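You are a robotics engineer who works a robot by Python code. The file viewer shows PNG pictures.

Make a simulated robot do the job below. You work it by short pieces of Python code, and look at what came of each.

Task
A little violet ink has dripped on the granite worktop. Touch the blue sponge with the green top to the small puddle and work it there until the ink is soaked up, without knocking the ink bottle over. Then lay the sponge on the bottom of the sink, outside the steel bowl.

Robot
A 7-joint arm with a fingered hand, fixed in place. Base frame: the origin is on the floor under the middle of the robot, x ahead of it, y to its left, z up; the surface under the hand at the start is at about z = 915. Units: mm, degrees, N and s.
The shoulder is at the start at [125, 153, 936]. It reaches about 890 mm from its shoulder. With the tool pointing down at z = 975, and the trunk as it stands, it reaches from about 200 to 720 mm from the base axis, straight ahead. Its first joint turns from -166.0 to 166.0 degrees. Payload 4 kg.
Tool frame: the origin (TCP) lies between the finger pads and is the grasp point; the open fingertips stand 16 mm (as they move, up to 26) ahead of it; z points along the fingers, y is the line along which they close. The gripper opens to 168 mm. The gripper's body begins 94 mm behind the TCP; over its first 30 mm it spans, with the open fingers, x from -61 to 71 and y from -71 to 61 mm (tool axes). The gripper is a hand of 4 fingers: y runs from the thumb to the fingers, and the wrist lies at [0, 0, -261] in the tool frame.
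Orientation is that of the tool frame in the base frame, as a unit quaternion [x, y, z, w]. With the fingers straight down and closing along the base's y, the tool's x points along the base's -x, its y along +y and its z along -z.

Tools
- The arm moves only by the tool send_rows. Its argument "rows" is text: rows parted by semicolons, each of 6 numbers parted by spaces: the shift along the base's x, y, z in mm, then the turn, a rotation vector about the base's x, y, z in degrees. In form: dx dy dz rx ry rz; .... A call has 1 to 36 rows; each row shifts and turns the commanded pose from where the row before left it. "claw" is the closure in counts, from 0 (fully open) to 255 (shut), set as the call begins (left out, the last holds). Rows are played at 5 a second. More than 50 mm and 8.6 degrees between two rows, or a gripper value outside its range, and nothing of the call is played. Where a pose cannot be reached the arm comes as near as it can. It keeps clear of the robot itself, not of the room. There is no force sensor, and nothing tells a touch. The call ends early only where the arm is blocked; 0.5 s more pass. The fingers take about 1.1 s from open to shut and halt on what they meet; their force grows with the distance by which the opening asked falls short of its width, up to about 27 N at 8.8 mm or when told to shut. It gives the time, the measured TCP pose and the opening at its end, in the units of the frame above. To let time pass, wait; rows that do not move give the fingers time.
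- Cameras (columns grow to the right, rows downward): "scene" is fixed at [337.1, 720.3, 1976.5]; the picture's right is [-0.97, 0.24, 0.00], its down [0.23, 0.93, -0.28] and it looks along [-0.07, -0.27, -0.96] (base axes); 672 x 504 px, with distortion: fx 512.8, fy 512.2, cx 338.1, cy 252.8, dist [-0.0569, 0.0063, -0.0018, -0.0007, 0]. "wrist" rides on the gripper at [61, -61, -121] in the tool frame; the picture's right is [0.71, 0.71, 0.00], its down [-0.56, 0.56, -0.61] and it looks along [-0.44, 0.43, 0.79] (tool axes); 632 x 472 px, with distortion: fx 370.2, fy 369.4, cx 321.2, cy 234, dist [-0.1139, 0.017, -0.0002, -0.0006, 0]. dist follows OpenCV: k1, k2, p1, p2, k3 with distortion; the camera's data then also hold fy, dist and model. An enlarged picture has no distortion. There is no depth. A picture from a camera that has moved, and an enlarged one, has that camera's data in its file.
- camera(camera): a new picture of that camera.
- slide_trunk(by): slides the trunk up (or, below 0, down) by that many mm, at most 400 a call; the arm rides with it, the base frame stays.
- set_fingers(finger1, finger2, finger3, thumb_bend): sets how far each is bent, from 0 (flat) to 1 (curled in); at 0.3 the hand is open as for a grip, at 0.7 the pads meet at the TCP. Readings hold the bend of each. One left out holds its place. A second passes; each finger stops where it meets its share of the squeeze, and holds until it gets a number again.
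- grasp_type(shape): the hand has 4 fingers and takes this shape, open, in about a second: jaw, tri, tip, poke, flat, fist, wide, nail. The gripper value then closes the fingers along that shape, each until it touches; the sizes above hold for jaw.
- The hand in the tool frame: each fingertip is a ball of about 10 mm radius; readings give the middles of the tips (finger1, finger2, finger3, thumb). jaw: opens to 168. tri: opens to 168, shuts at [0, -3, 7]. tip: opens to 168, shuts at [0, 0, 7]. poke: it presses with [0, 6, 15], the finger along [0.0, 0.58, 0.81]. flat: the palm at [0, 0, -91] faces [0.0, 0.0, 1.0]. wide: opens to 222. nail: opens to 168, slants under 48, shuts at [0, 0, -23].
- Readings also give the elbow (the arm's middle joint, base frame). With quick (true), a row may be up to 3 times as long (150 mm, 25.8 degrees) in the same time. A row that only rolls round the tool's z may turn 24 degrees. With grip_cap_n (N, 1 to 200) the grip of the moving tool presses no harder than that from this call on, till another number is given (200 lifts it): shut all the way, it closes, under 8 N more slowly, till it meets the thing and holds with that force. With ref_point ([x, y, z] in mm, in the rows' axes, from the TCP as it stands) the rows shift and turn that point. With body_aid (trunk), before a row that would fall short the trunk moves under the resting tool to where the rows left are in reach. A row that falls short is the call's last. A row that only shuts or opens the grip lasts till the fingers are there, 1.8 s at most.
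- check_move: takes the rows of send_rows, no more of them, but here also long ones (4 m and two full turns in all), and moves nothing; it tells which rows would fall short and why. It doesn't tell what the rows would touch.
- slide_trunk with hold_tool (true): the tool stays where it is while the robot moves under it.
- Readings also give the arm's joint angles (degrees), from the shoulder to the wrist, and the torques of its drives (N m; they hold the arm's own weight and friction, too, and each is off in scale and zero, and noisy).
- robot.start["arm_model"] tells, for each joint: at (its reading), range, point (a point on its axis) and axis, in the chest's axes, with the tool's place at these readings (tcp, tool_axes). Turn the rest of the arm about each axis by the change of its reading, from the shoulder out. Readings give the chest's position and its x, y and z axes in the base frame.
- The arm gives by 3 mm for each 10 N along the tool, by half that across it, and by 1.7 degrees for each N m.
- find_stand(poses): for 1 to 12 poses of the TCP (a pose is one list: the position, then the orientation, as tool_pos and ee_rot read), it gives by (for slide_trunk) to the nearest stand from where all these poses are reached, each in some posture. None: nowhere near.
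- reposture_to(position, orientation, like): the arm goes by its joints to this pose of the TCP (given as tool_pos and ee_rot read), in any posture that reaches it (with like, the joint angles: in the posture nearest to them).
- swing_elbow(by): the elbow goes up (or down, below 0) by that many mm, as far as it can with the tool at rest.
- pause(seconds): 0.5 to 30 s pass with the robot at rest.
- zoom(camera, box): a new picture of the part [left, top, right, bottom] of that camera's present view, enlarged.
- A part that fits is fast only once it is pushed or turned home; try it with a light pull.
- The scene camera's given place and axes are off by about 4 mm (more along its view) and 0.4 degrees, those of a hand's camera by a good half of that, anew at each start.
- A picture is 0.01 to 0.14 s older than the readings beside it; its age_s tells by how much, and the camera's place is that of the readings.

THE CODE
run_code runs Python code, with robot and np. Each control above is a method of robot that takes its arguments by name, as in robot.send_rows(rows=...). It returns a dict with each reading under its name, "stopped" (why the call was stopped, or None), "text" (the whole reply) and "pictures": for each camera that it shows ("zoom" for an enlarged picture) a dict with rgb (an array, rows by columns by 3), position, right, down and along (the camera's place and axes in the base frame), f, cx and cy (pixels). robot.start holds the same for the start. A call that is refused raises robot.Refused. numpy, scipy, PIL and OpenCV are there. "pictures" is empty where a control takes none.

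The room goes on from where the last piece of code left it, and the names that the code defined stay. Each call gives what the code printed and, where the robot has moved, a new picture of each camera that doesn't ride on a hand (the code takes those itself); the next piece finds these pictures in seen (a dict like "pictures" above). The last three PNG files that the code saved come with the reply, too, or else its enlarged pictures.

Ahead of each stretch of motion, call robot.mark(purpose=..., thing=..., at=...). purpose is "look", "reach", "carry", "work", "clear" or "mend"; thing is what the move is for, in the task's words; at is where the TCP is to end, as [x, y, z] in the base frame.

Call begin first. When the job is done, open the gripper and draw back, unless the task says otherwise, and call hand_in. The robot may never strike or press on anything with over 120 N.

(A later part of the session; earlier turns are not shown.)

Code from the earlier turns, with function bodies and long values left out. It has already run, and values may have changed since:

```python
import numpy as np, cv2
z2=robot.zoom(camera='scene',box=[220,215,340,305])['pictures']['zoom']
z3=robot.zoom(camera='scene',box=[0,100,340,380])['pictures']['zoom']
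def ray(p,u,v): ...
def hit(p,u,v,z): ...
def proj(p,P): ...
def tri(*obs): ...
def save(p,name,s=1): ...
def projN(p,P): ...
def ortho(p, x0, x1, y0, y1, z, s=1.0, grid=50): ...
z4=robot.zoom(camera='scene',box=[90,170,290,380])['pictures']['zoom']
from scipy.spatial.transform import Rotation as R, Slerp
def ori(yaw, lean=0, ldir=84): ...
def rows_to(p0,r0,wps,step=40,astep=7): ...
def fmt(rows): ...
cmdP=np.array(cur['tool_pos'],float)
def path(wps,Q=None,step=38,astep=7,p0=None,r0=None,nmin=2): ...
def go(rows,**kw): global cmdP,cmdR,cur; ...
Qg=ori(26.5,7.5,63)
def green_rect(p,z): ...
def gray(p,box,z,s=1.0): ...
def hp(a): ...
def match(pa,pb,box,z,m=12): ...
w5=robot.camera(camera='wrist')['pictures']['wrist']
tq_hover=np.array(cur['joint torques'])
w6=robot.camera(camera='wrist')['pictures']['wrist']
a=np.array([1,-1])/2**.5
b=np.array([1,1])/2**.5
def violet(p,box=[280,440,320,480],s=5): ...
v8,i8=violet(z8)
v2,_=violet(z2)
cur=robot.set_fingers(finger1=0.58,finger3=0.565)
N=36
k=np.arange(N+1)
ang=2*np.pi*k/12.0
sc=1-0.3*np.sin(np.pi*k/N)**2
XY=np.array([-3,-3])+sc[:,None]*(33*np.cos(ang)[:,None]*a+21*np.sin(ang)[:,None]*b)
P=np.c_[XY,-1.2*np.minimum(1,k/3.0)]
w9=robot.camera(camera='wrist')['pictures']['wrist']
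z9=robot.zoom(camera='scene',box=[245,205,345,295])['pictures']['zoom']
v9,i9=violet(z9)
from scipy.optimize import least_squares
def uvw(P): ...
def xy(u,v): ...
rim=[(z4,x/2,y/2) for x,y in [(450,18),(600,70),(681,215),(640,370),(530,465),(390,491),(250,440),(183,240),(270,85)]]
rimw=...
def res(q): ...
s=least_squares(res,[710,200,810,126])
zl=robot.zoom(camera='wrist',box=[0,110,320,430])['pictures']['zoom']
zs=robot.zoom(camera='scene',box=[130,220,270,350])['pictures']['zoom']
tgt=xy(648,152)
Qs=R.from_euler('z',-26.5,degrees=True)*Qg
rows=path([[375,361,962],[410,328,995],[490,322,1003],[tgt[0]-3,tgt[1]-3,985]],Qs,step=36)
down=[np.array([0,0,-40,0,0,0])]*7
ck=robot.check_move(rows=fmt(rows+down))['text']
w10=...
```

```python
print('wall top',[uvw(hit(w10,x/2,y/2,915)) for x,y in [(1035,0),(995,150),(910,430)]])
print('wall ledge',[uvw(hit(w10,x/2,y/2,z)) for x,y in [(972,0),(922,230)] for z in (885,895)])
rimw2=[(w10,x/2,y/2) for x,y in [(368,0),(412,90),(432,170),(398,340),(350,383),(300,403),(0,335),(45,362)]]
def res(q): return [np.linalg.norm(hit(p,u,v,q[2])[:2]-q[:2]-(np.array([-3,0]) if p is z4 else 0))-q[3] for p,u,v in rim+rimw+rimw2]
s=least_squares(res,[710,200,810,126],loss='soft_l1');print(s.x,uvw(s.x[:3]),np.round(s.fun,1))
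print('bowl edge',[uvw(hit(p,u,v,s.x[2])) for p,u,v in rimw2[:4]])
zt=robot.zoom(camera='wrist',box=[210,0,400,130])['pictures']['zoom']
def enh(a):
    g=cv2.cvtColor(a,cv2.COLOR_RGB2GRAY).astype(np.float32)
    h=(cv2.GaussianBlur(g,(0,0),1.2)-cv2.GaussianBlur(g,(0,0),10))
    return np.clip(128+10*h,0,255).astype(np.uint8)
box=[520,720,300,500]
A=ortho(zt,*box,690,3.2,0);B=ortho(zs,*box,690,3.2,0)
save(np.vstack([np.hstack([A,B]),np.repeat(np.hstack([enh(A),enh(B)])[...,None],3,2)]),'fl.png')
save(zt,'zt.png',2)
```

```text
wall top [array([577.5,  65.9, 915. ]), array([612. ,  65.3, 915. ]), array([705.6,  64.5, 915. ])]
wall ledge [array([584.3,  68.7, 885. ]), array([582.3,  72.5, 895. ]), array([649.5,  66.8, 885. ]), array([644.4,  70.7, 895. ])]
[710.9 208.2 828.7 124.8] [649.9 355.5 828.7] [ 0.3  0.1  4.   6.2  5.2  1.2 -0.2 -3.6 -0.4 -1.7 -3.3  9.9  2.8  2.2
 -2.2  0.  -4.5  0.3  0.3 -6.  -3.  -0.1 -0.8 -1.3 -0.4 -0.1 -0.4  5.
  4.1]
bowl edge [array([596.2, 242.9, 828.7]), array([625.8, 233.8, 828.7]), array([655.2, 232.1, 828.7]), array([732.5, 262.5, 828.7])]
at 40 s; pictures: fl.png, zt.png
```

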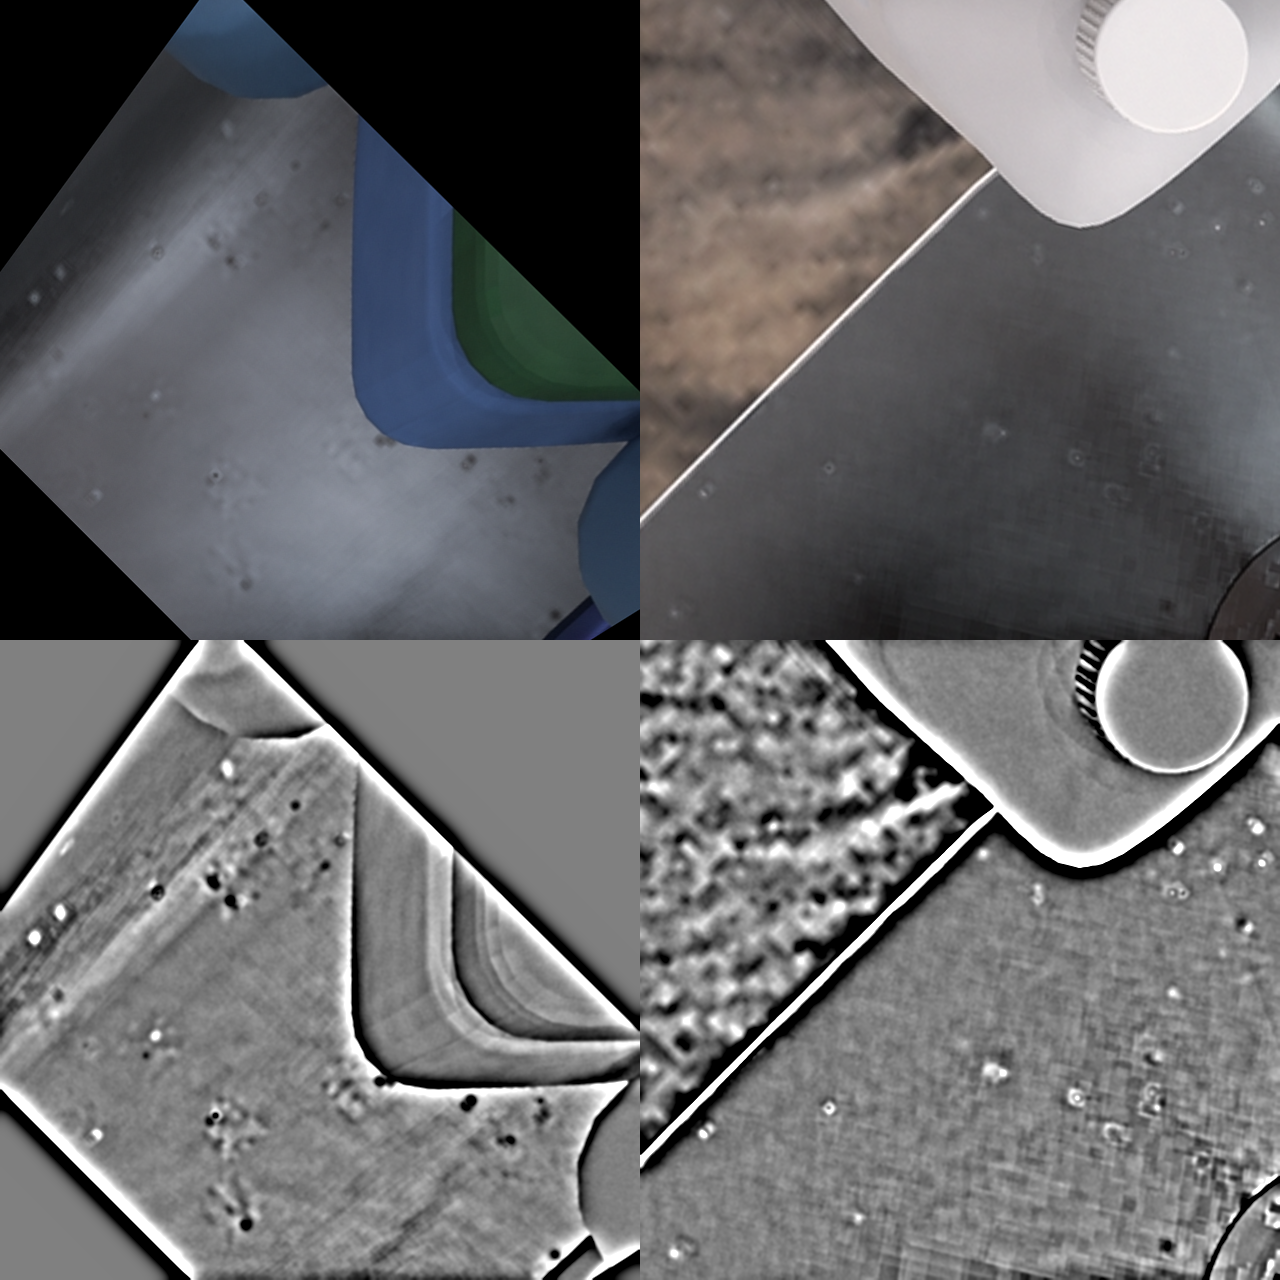

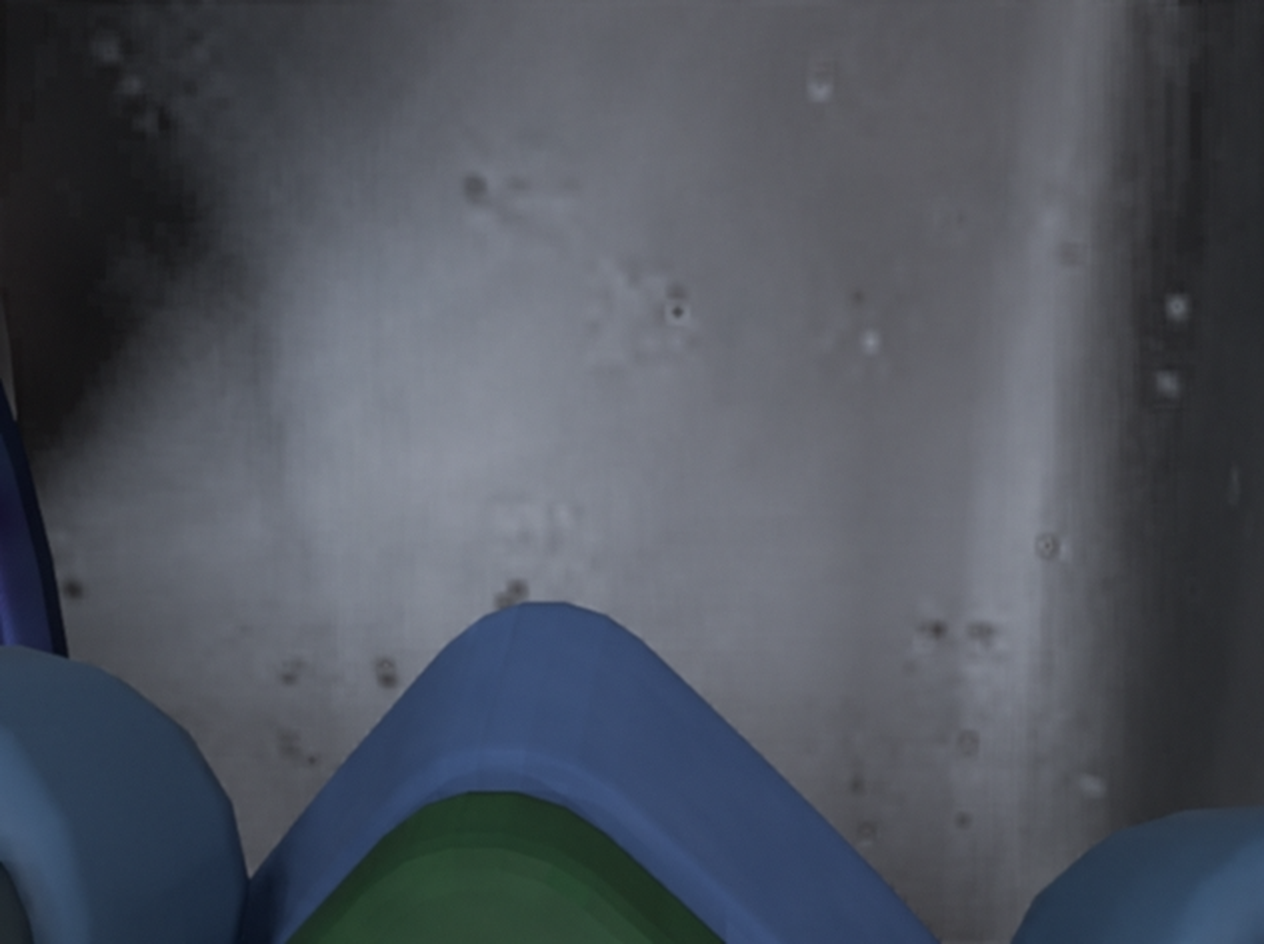

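```python
zh=robot.zoom(camera='scene',box=[105,150,265,290])['pictures']['zoom']
im=np.clip(255*(zh['rgb']/255.)**0.75,0,255).astype(np.uint8)
im=cv2.resize(im,None,fx=2,fy=2,interpolation=cv2.INTER_CUBIC)
Rm=R.from_quat(cur['ee_rot']);T=np.array(cur['tool_pos'])
for q in [[0,0,0],[0,0,-121],[61,-61,-121],[0,0,-261],[0,85,-40],[-75,0,-40],[75,0,-40],[0,-85,-40]]:
    uv=proj(zh,T+Rm.apply(q)+[-3,0,0])*2;cv2.circle(im,(int(uv[0]),int(uv[1])),4,(255,0,0),-1);cv2.putText(im,str(q),(int(uv[0])+5,int(uv[1])),0,.45,(255,255,0),1)
    print(q,uvw(T+Rm.apply(q)))
save(im,'zh.png')
```

```text
[0, 0, 0] [643.7 151.3 985.4]
[0, 0, -121] [ 628.3  148.8 1105.4]
[61, -61, -121] [ 542.7  148.8 1094.4]
[0, 0, -261] [ 610.5  146.1 1244.2]
[0, 85, -40] [ 698.4   90.4 1031.5]
[-75, 0, -40] [ 691.   203.5 1032.8]
[75, 0, -40] [ 586.2   97.4 1017.3]
[0, -85, -40] [ 578.8  210.5 1018.6]
at 40 s; pictures: zh.png
```

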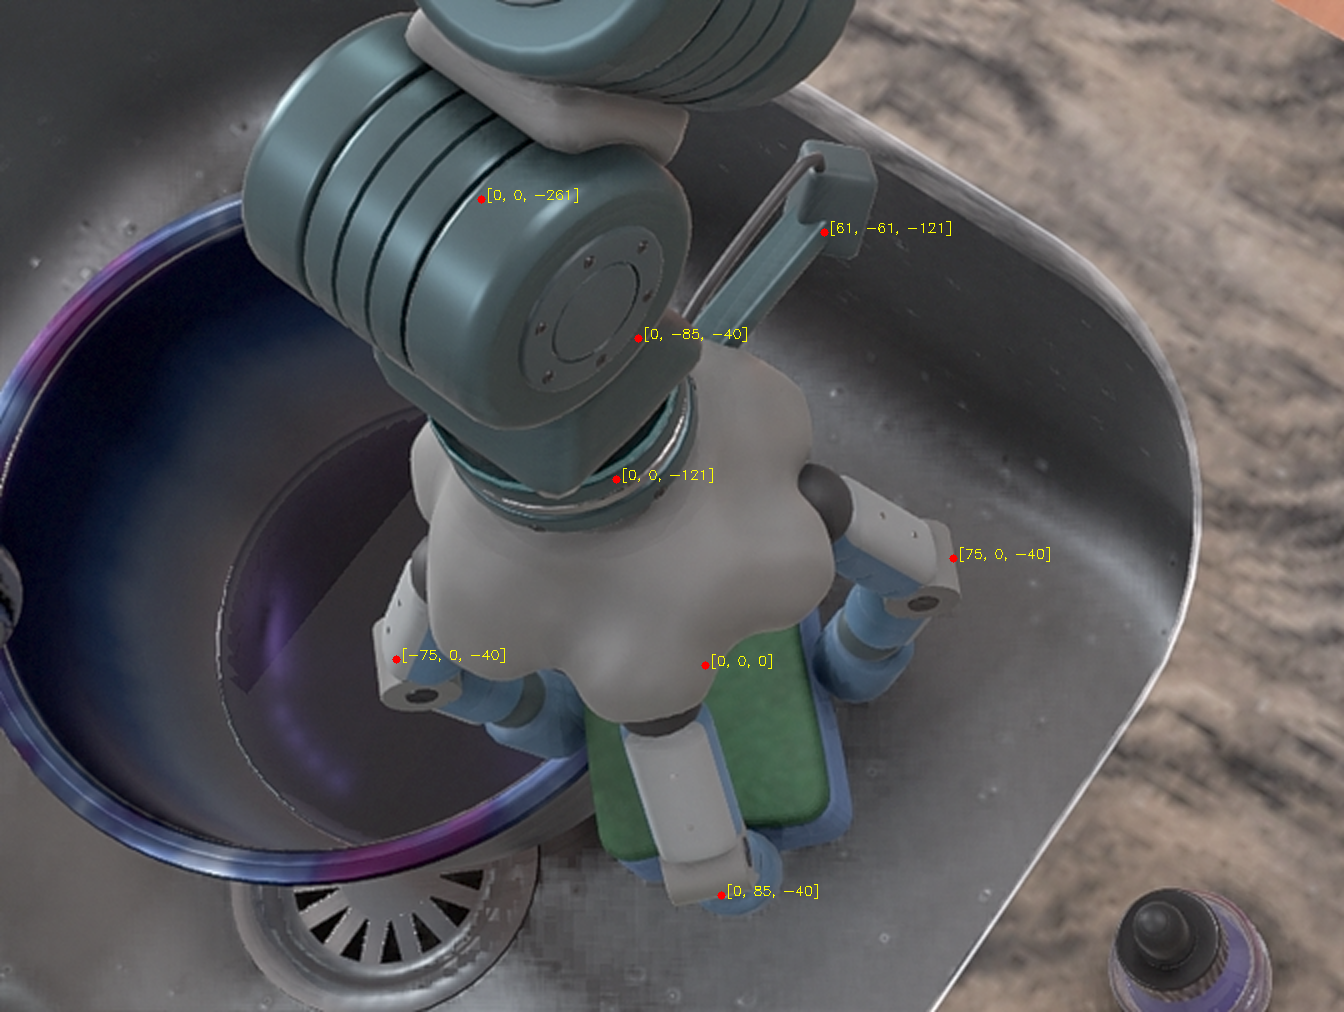

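```python
tgt=xy(646,156)
robot.mark(purpose='carry',thing='the sponge, down to the bottom of the sink beside the steel bowl',at=[float(tgt[0]),float(tgt[1]),710])
rows=path([[tgt[0],tgt[1],930],[tgt[0],tgt[1],760]],step=30)
print(np.array(rows))
go(rows)
w11=robot.camera(camera='wrist')['pictures']['wrist'];save(np.clip(255*(w11['rgb']/255.)**0.75,0,255).astype(np.uint8),'w11.png',2)
zt2=robot.zoom(camera='wrist',box=[170,0,470,150])['pictures']['zoom']
box=[490,650,270,430]
A=ortho(zt,*box,686,4,0);B=ortho(zt2,*box,686,4,0)
save(np.vstack([np.hstack([A,B]),np.repeat(np.hstack([enh(A),enh(B)])[...,None],3,2)]),'fl.png')
```

```text
[[  1.5  -0.4 -14.4   0.    0.    0. ]
 [  1.9  -0.5 -19.7   0.    0.    0. ]
 [  0.9  -0.3 -23.8   0.    0.    0. ]
 [  0.    0.  -26.5   0.    0.    0. ]
 [  0.    0.  -27.9   0.    0.    0. ]
 [  0.    0.  -27.9   0.    0.    0. ]
 [  0.    0.  -26.6   0.    0.    0. ]
 [  0.    0.  -23.9   0.    0.    0. ]
 [  0.    0.  -19.9   0.    0.    0. ]
 [  0.    0.  -14.4   0.    0.    0. ]]
t: 42.7
tool_pos: [565.9, 348.1, 760.3]
ee_rot: [0.001, 0.998, 0.039, 0.053]
opening: 48.8
shape: fingers
bend: [0.56, 0.48, 0.55, 0.5]
fingertips: [[37.5, 0.2, 6.9], [0.5, 55.3, 6.6], [-40.6, 0.7, 7.2], [-0.2, -52.2, 6.9]]
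joint angles: [-17.5, -23.3, 53.2, 92.1, 0.6, 27.2, -49.3]
joint torques: [0.07, -0.15, -15.85, -3.96, 0.12, -0.26, 0.01]
elbow: [393.7, 199.6, 1232.7]
joints allow a turn about the tool's z of: [230.0, -130.0]
trunk travel left (down, up): [-590.0, 0.0]
chest position: [-0.4, 0.0, 1105.6]
chest axes: [[1.0, 0.0, 0.0], [0.0, 1.0, -0.0001], [0.0, 0.0001, 1.0]]
cmd [567.1 346.5 760. ] stopped None
at 43 s; pictures: scene, w11.png, fl.png
```

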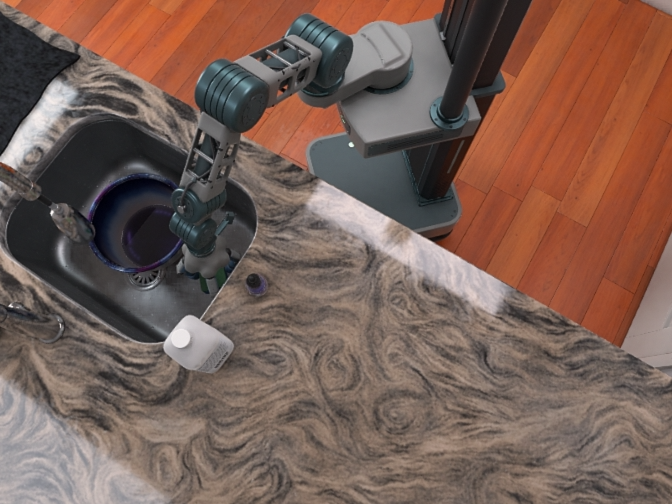

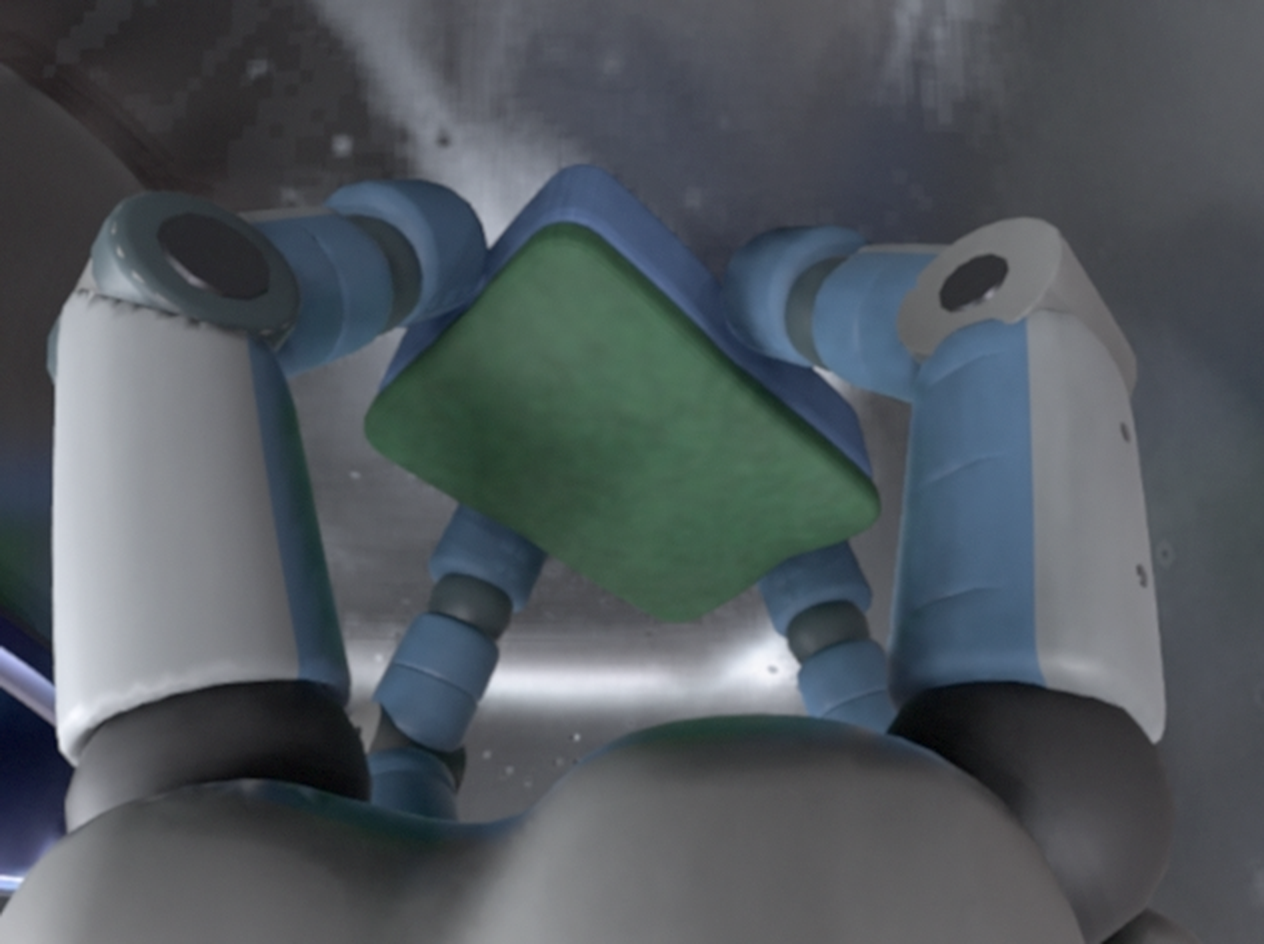

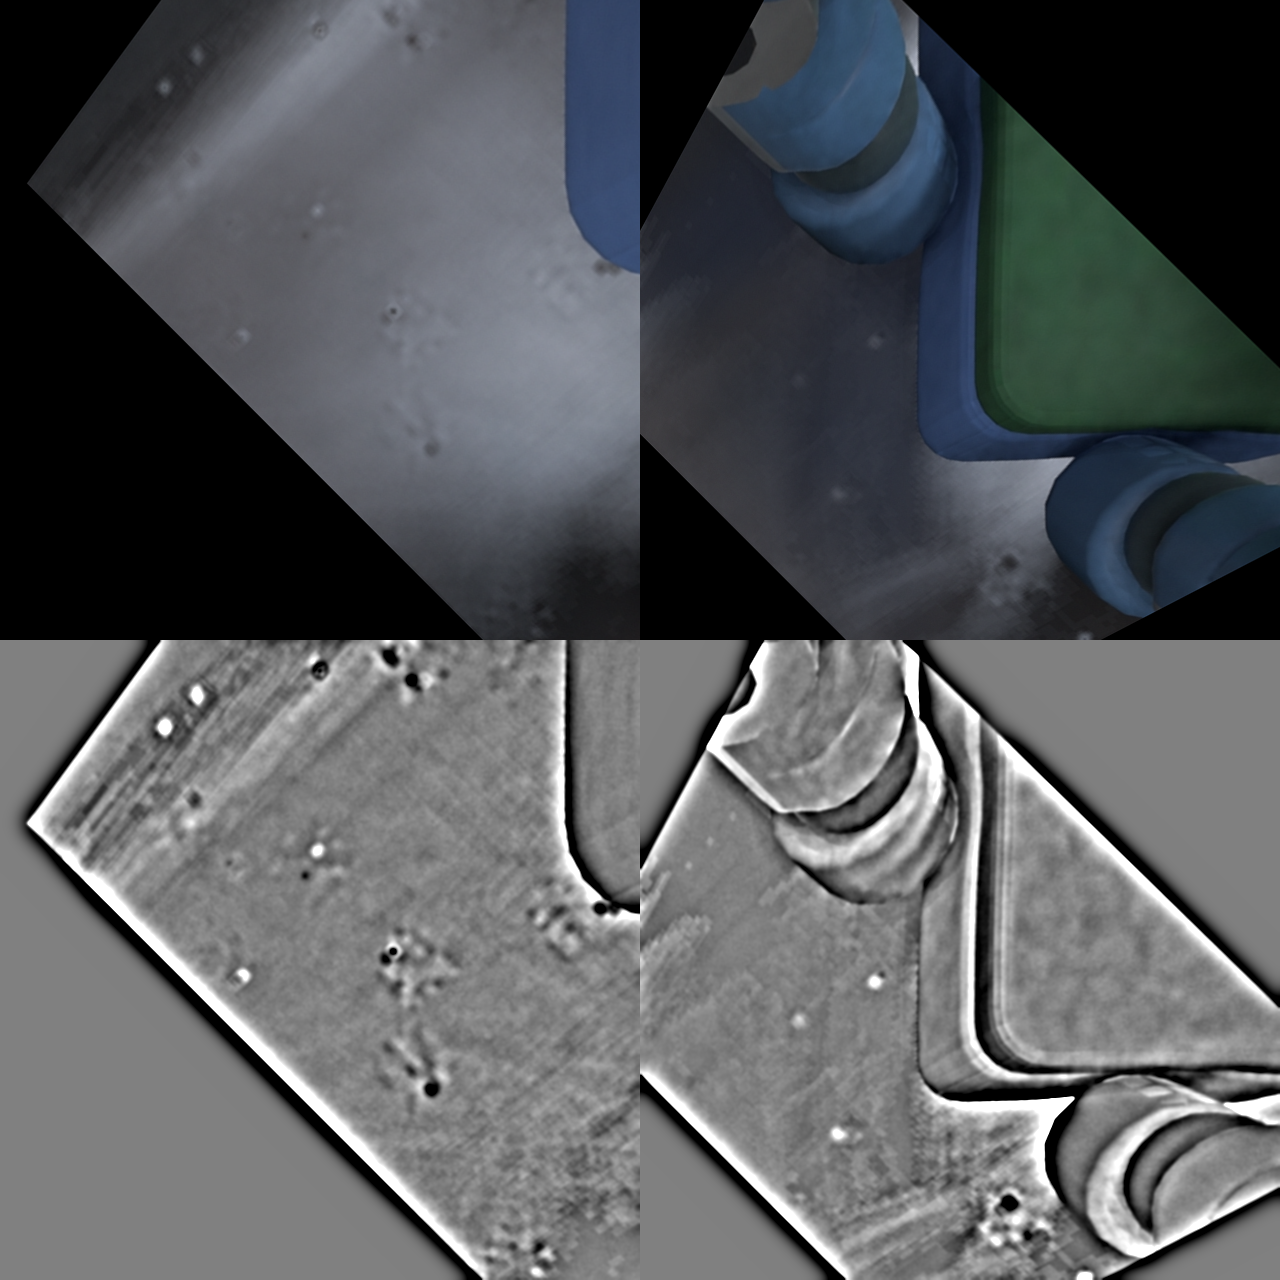

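```python
zt3=robot.zoom(camera='wrist',box=[130,170,420,400])['pictures']['zoom']
zt4=robot.zoom(camera='wrist',box=[90,0,380,130])['pictures']['zoom']
box=[500,780,220,500]
ims=[ortho(p,*box,682,2.3,0) for p in (zt,zs,zt3,zt4)]
E=[np.repeat(enh(i)[...,None],3,2) for i in ims]
save(np.vstack([np.hstack(E[:2]),np.hstack(E[2:])]),'fl.png')
save(np.clip(255*(zt3['rgb']/255.)**0.75,0,255).astype(np.uint8),'zt3.png',2)
```

```text
at 43 s; pictures: fl.png, zt3.png
```

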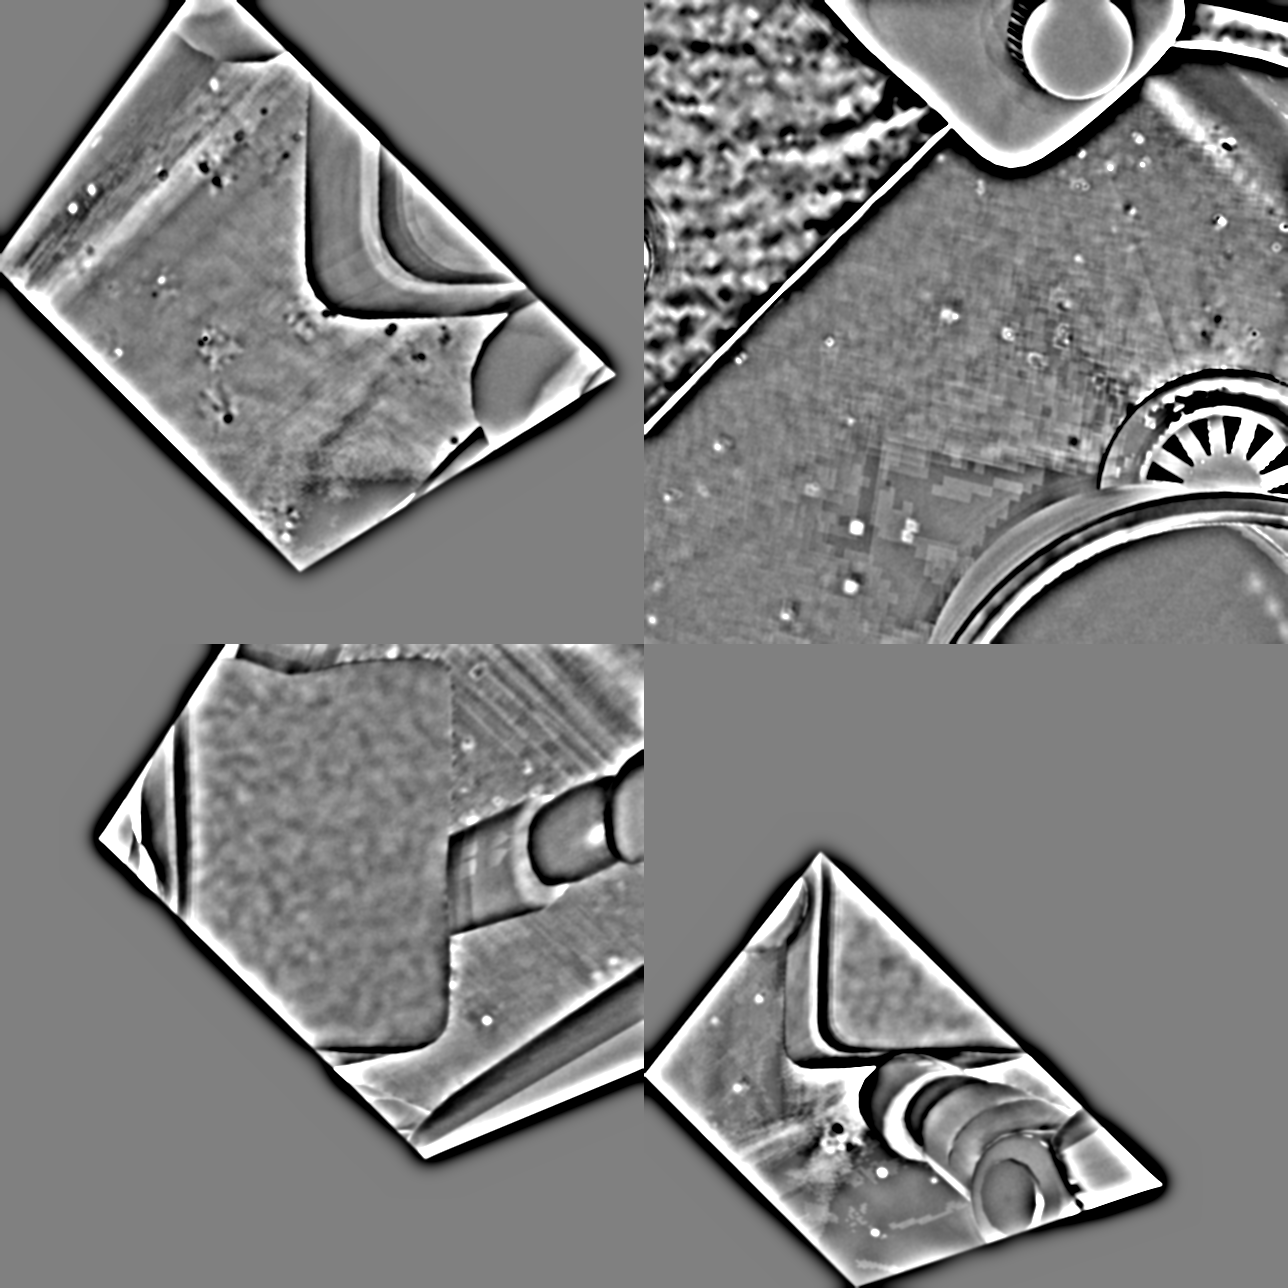

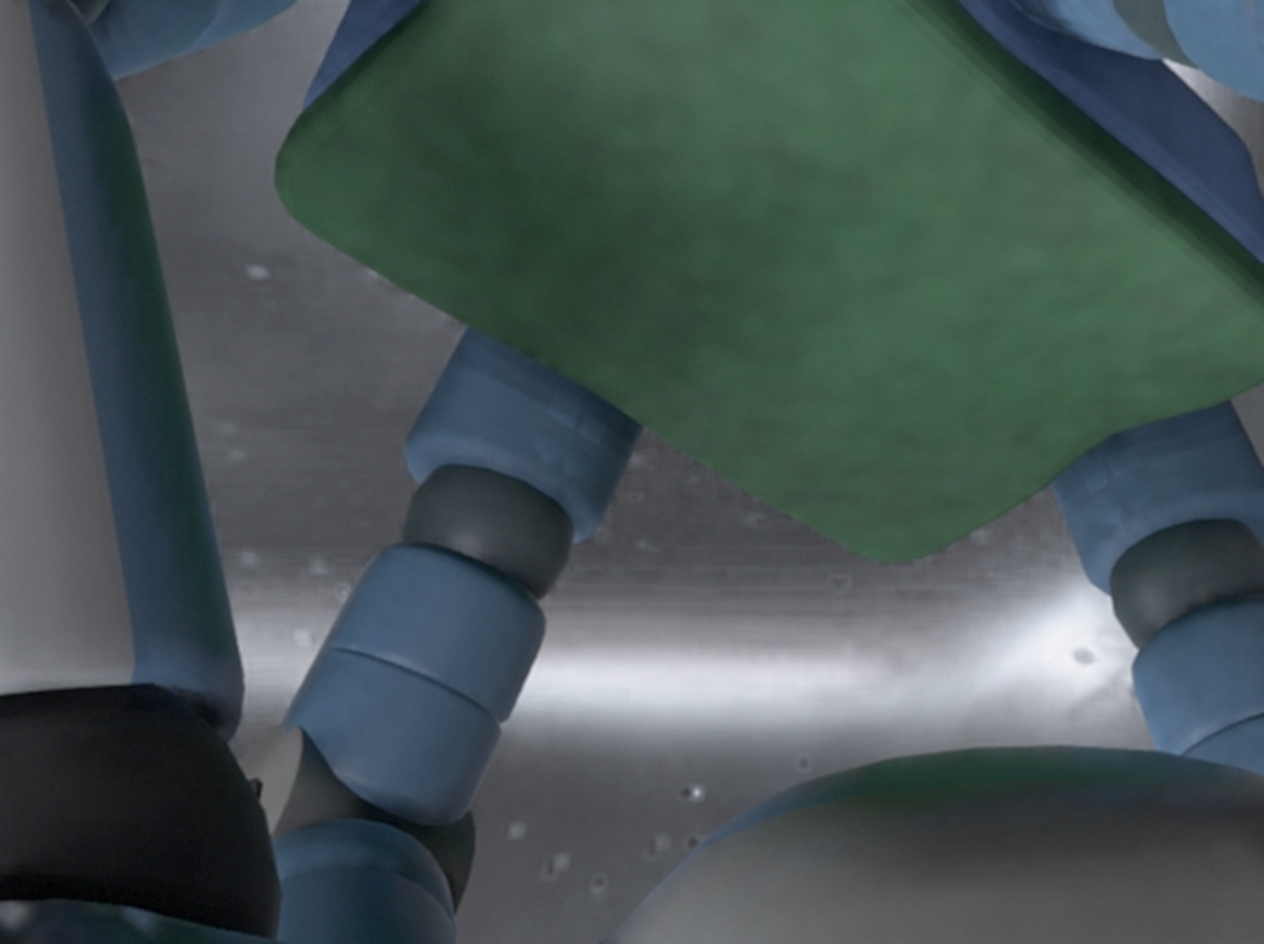

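```python
tq_s=np.array(cur['joint torques'])
go([np.array([0,0,d,0,0,0]) for d in (-11,-15,-11,-6,-3.5,-2)])
print(np.array(cur['joint torques'])-tq_s)
w12=robot.camera(camera='wrist')['pictures']['wrist'];save(np.clip(255*(w12['rgb']/255.)**0.75,0,255).astype(np.uint8),'w12.png',2)
zt5=robot.zoom(camera='wrist',box=[90,0,380,130])['pictures']['zoom']
box=[500,620,250,370]
ims=[ortho(p,*box,688,5,0) for p in (zt4,zt5)]
E=[np.repeat(enh(i)[...,None],3,2) for i in ims]
save(np.vstack([np.hstack(ims),np.hstack(E)]),'fl.png')
```

```text
t: 44.2
tool_pos: [567.0, 346.6, 714.2]
ee_rot: [0.002, 0.998, 0.04, 0.053]
opening: 48.8
shape: fingers
bend: [0.56, 0.48, 0.55, 0.5]
fingertips: [[37.5, 0.2, 6.9], [0.5, 55.3, 6.6], [-40.6, 0.7, 7.2], [-0.2, -52.2, 6.9]]
joint angles: [-18.1, -22.5, 61.3, 88.3, 0.5, 22.9, -49.4]
joint torques: [-0.08, -0.16, -15.19, -3.48, 0.03, -0.28, 0.0]
elbow: [404.9, 211.6, 1198.7]
joints allow a turn about the tool's z of: [230.0, -130.0]
trunk travel left (down, up): [-590.0, 0.0]
chest position: [-0.4, -0.1, 1105.6]
chest axes: [[1.0, 0.0, 0.0], [0.0, 1.0, -0.0001], [0.0, 0.0001, 1.0]]
cmd [567.1 346.5 711.5] stopped None
[-0.2 -0.   0.7  0.5 -0.1 -0.  -0. ]
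at 44 s; pictures: scene, w12.png, fl.png
```

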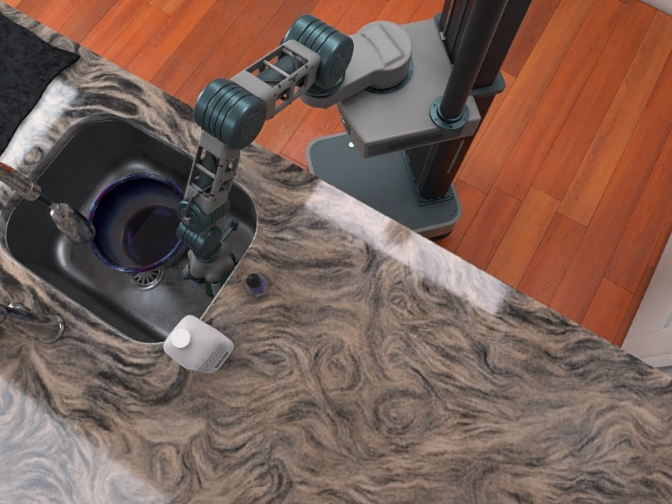

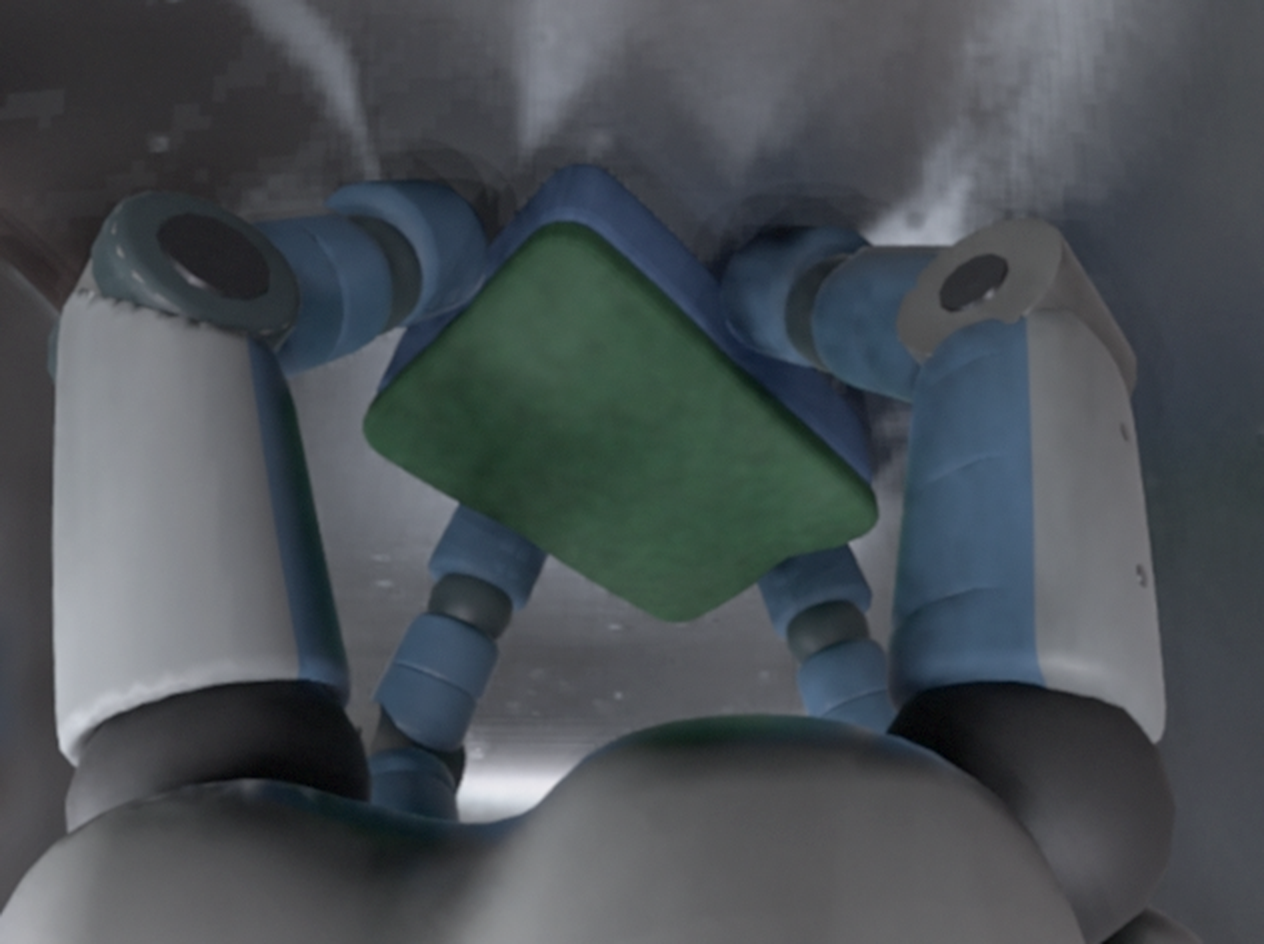

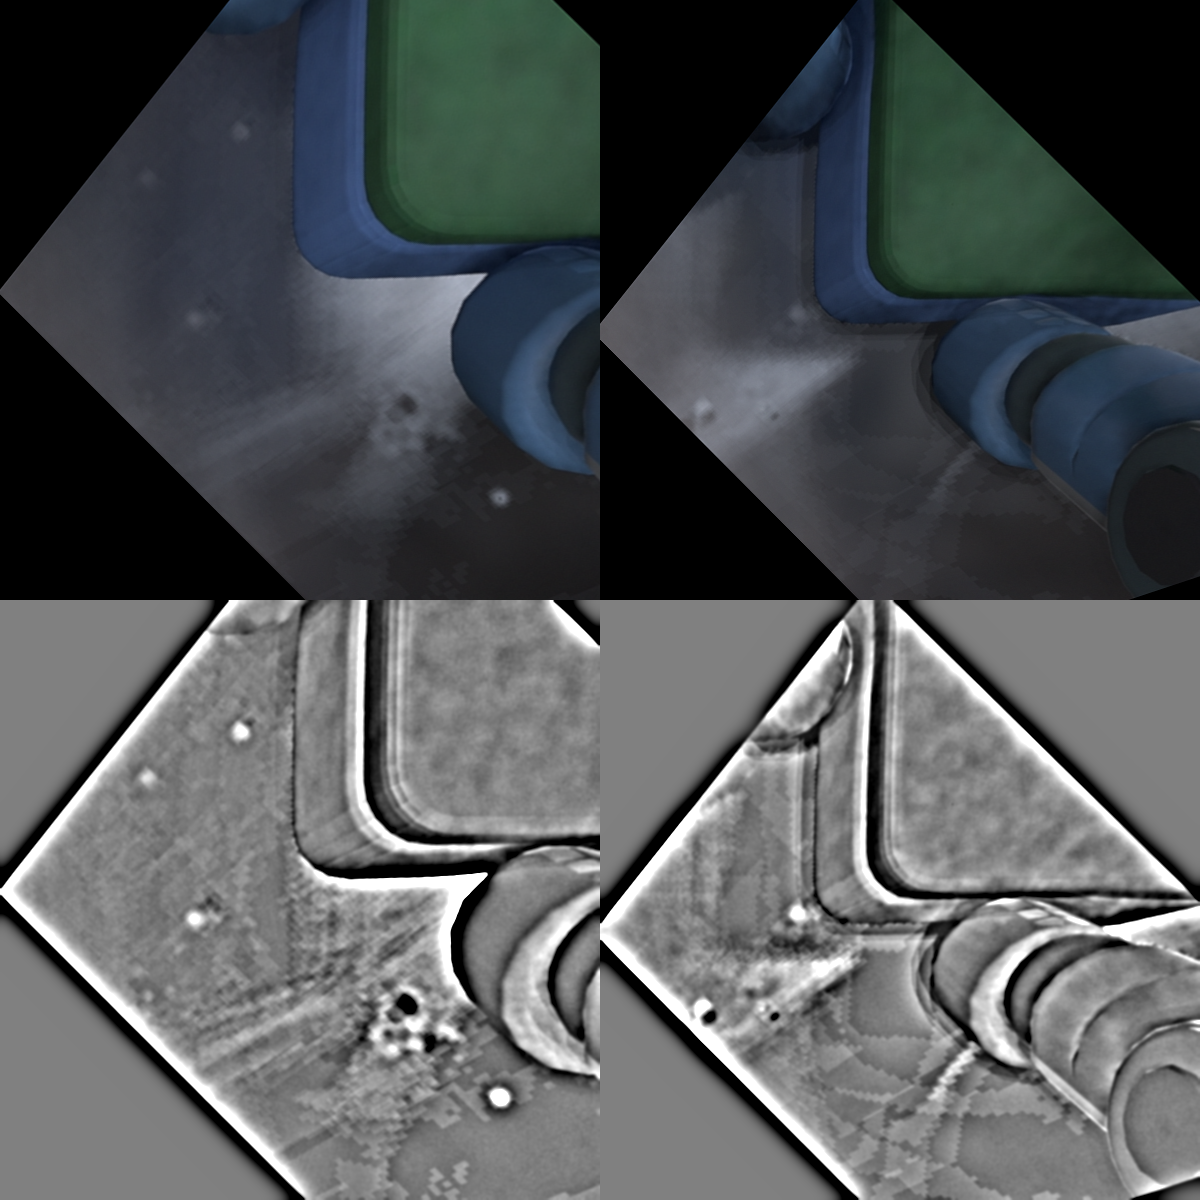

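```python
robot.mark(purpose='clear',thing='the sponge on the bottom of the sink',at=[490,260,1070])
cur=robot.set_fingers(finger1=0.505,finger2=0.42,finger3=0.48,thumb_bend=0.44)
print(cur['text'])
w13=robot.camera(camera='wrist')['pictures']['wrist'];save(np.clip(255*(w13['rgb']/255.)**0.75,0,255).astype(np.uint8),'w13.png',2)
```

```text
t: 45.5
tool_pos: [566.9, 346.4, 713.9]
ee_rot: [0.002, 0.998, 0.04, 0.053]
opening: 67.1
shape: fingers
bend: [0.5, 0.42, 0.48, 0.44]
fingertips: [[51.2, 0.3, 7.0], [-0.9, 67.8, 7.2], [-55.4, 0.1, 6.6], [-0.2, -63.5, 7.5]]
joint angles: [-18.1, -22.5, 61.3, 88.3, 0.5, 22.9, -49.5]
joint torques: [-0.47, -0.22, -15.48, -3.7, -0.1, -0.13, -0.01]
elbow: [404.9, 211.6, 1198.7]
trunk travel left (down, up): [-590.0, 0.0]
chest position: [-0.3, 0.0, 1105.6]
chest axes: [[1.0, 0.0, -0.0001], [0.0, 1.0, -0.0002], [0.0001, 0.0002, 1.0]]
at 46 s; pictures: scene, w13.png
```

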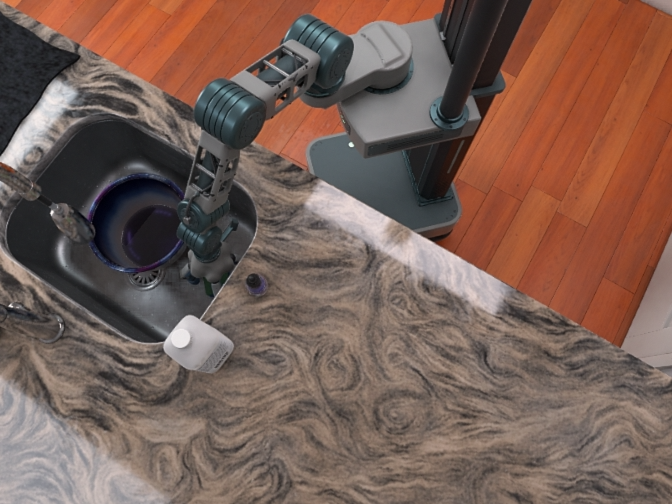

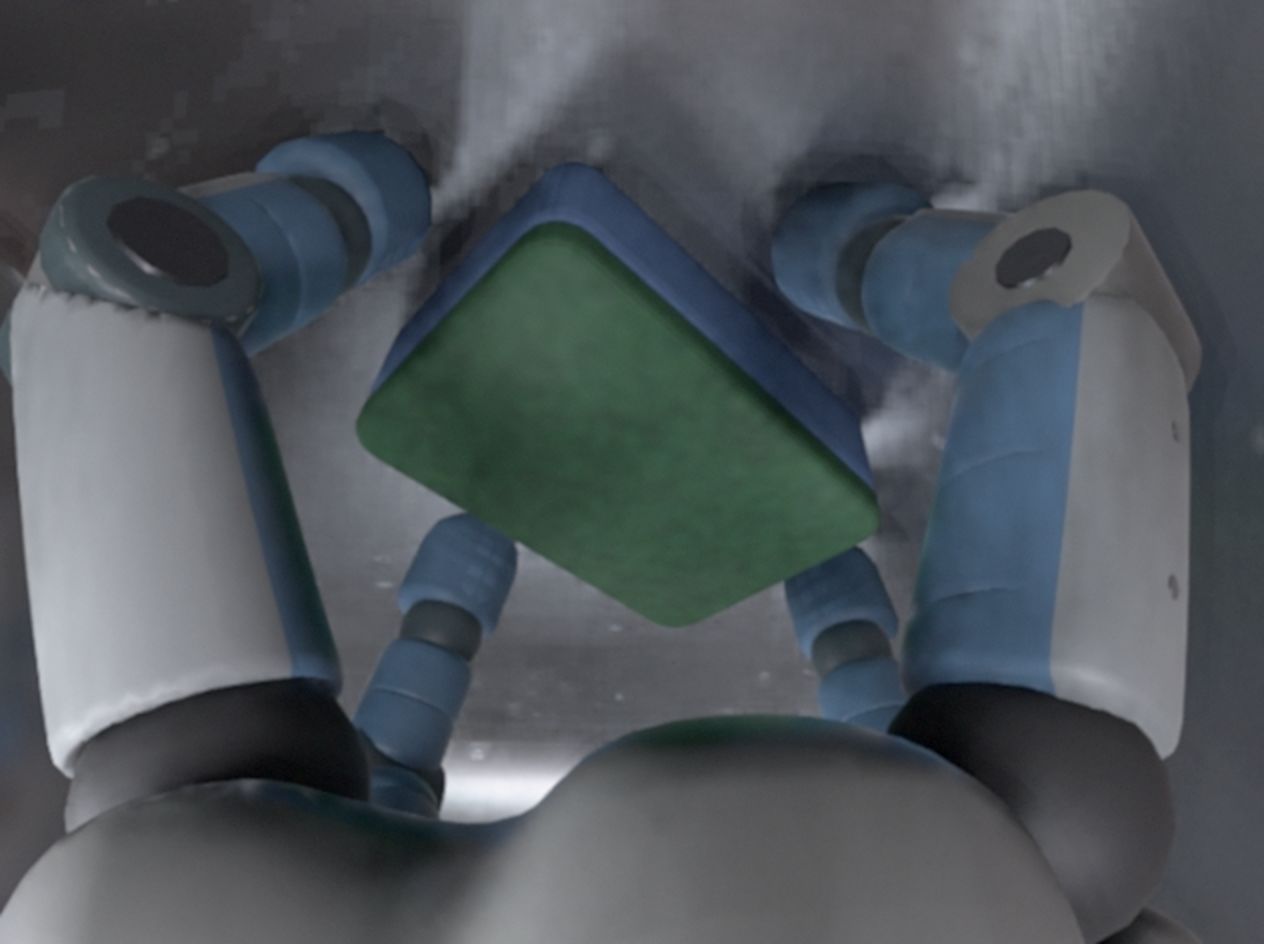

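```python
robot.mark(purpose='clear',thing='the sponge on the bottom of the sink',at=[490,255,1070])
rows=[np.array([0,0,d,0,0,0]) for d in (14,26,36,42,44,44,40,30)]
rows2=path([[490,255,1070]],p0=cmdP+np.array([0,0,276]),step=36)
print(robot.check_move(rows=fmt(rows+rows2))['text'][:100])
go(rows)
if cur['stopped'] is None:
    go(rows2,claw=0)
zf=robot.zoom(camera='scene',box=[70,160,340,380])['pictures']['zoom'];save(zf,'zf.png',2)
zg=robot.zoom(camera='scene',box=[220,215,340,305])['pictures']['zoom'];save(np.hstack([z2['rgb'],zg['rgb']]),'zg.png')
w14=robot.camera(camera='wrist')['pictures']['wrist'];save(w14,'w14.png',2)
```

```text
every row is in reach
fingertips at the last pose, as now bent (base frame): [[440.0, 256.0, 1059.0]
t: 47.7
tool_pos: [567.2, 347.0, 988.6]
ee_rot: [0.002, 0.998, 0.04, 0.053]
opening: 67.7
shape: fingers
bend: [0.5, 0.42, 0.48, 0.44]
fingertips: [[51.9, -0.3, 6.9], [-0.9, 67.8, 7.2], [-56.0, 0.0, 6.4], [-0.2, -63.5, 7.5]]
joint angles: [-18.1, -22.7, 25.7, 87.4, 1.1, 59.3, -50.0]
joint torques: [-0.55, 0.24, -13.42, -5.99, 0.0, -0.08, -0.04]
elbow: [328.5, 145.0, 1327.8]
joints allow a turn about the tool's z of: [230.0, -120.0]
trunk travel left (down, up): [-590.0, 0.0]
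chest position: [-0.3, 0.0, 1105.6]
chest axes: [[1.0, 0.0, -0.0001], [0.0, 1.0, -0.0002], [0.0001, 0.0002, 1.0]]
cmd [567.1 346.5 987.5] stopped None
t: 49.3
tool_pos: [490.3, 256.2, 1069.8]
ee_rot: [0.002, 0.998, 0.04, 0.053]
opening: 167.5
shape: jaw
bend: [0.3, 0.3, 0.3, 0.3]
fingertips: [[93.7, 0.8, 7.2], [0.0, 92.6, 6.7], [-94.3, -0.1, 7.0], [-0.8, -94.6, 7.0]]
joint angles: [-12.0, -28.2, -1.8, 107.1, 1.2, 67.1, -50.8]
joint torques: [-0.1, 0.16, -7.99, -6.34, -0.06, -0.09, 0.01]
elbow: [241.2, 53.6, 1371.0]
joints allow a turn about the tool's z of: [230.0, -120.0]
trunk travel left (down, up): [-590.0, 0.0]
chest position: [-0.3, 0.1, 1105.6]
chest axes: [[1.0, 0.0, -0.0001], [0.0, 1.0, -0.0002], [0.0001, 0.0002, 1.0]]
cmd [ 490.  255. 1070.] stopped None
at 49 s; pictures: scene, zf.png, zg.png, w14.png
```

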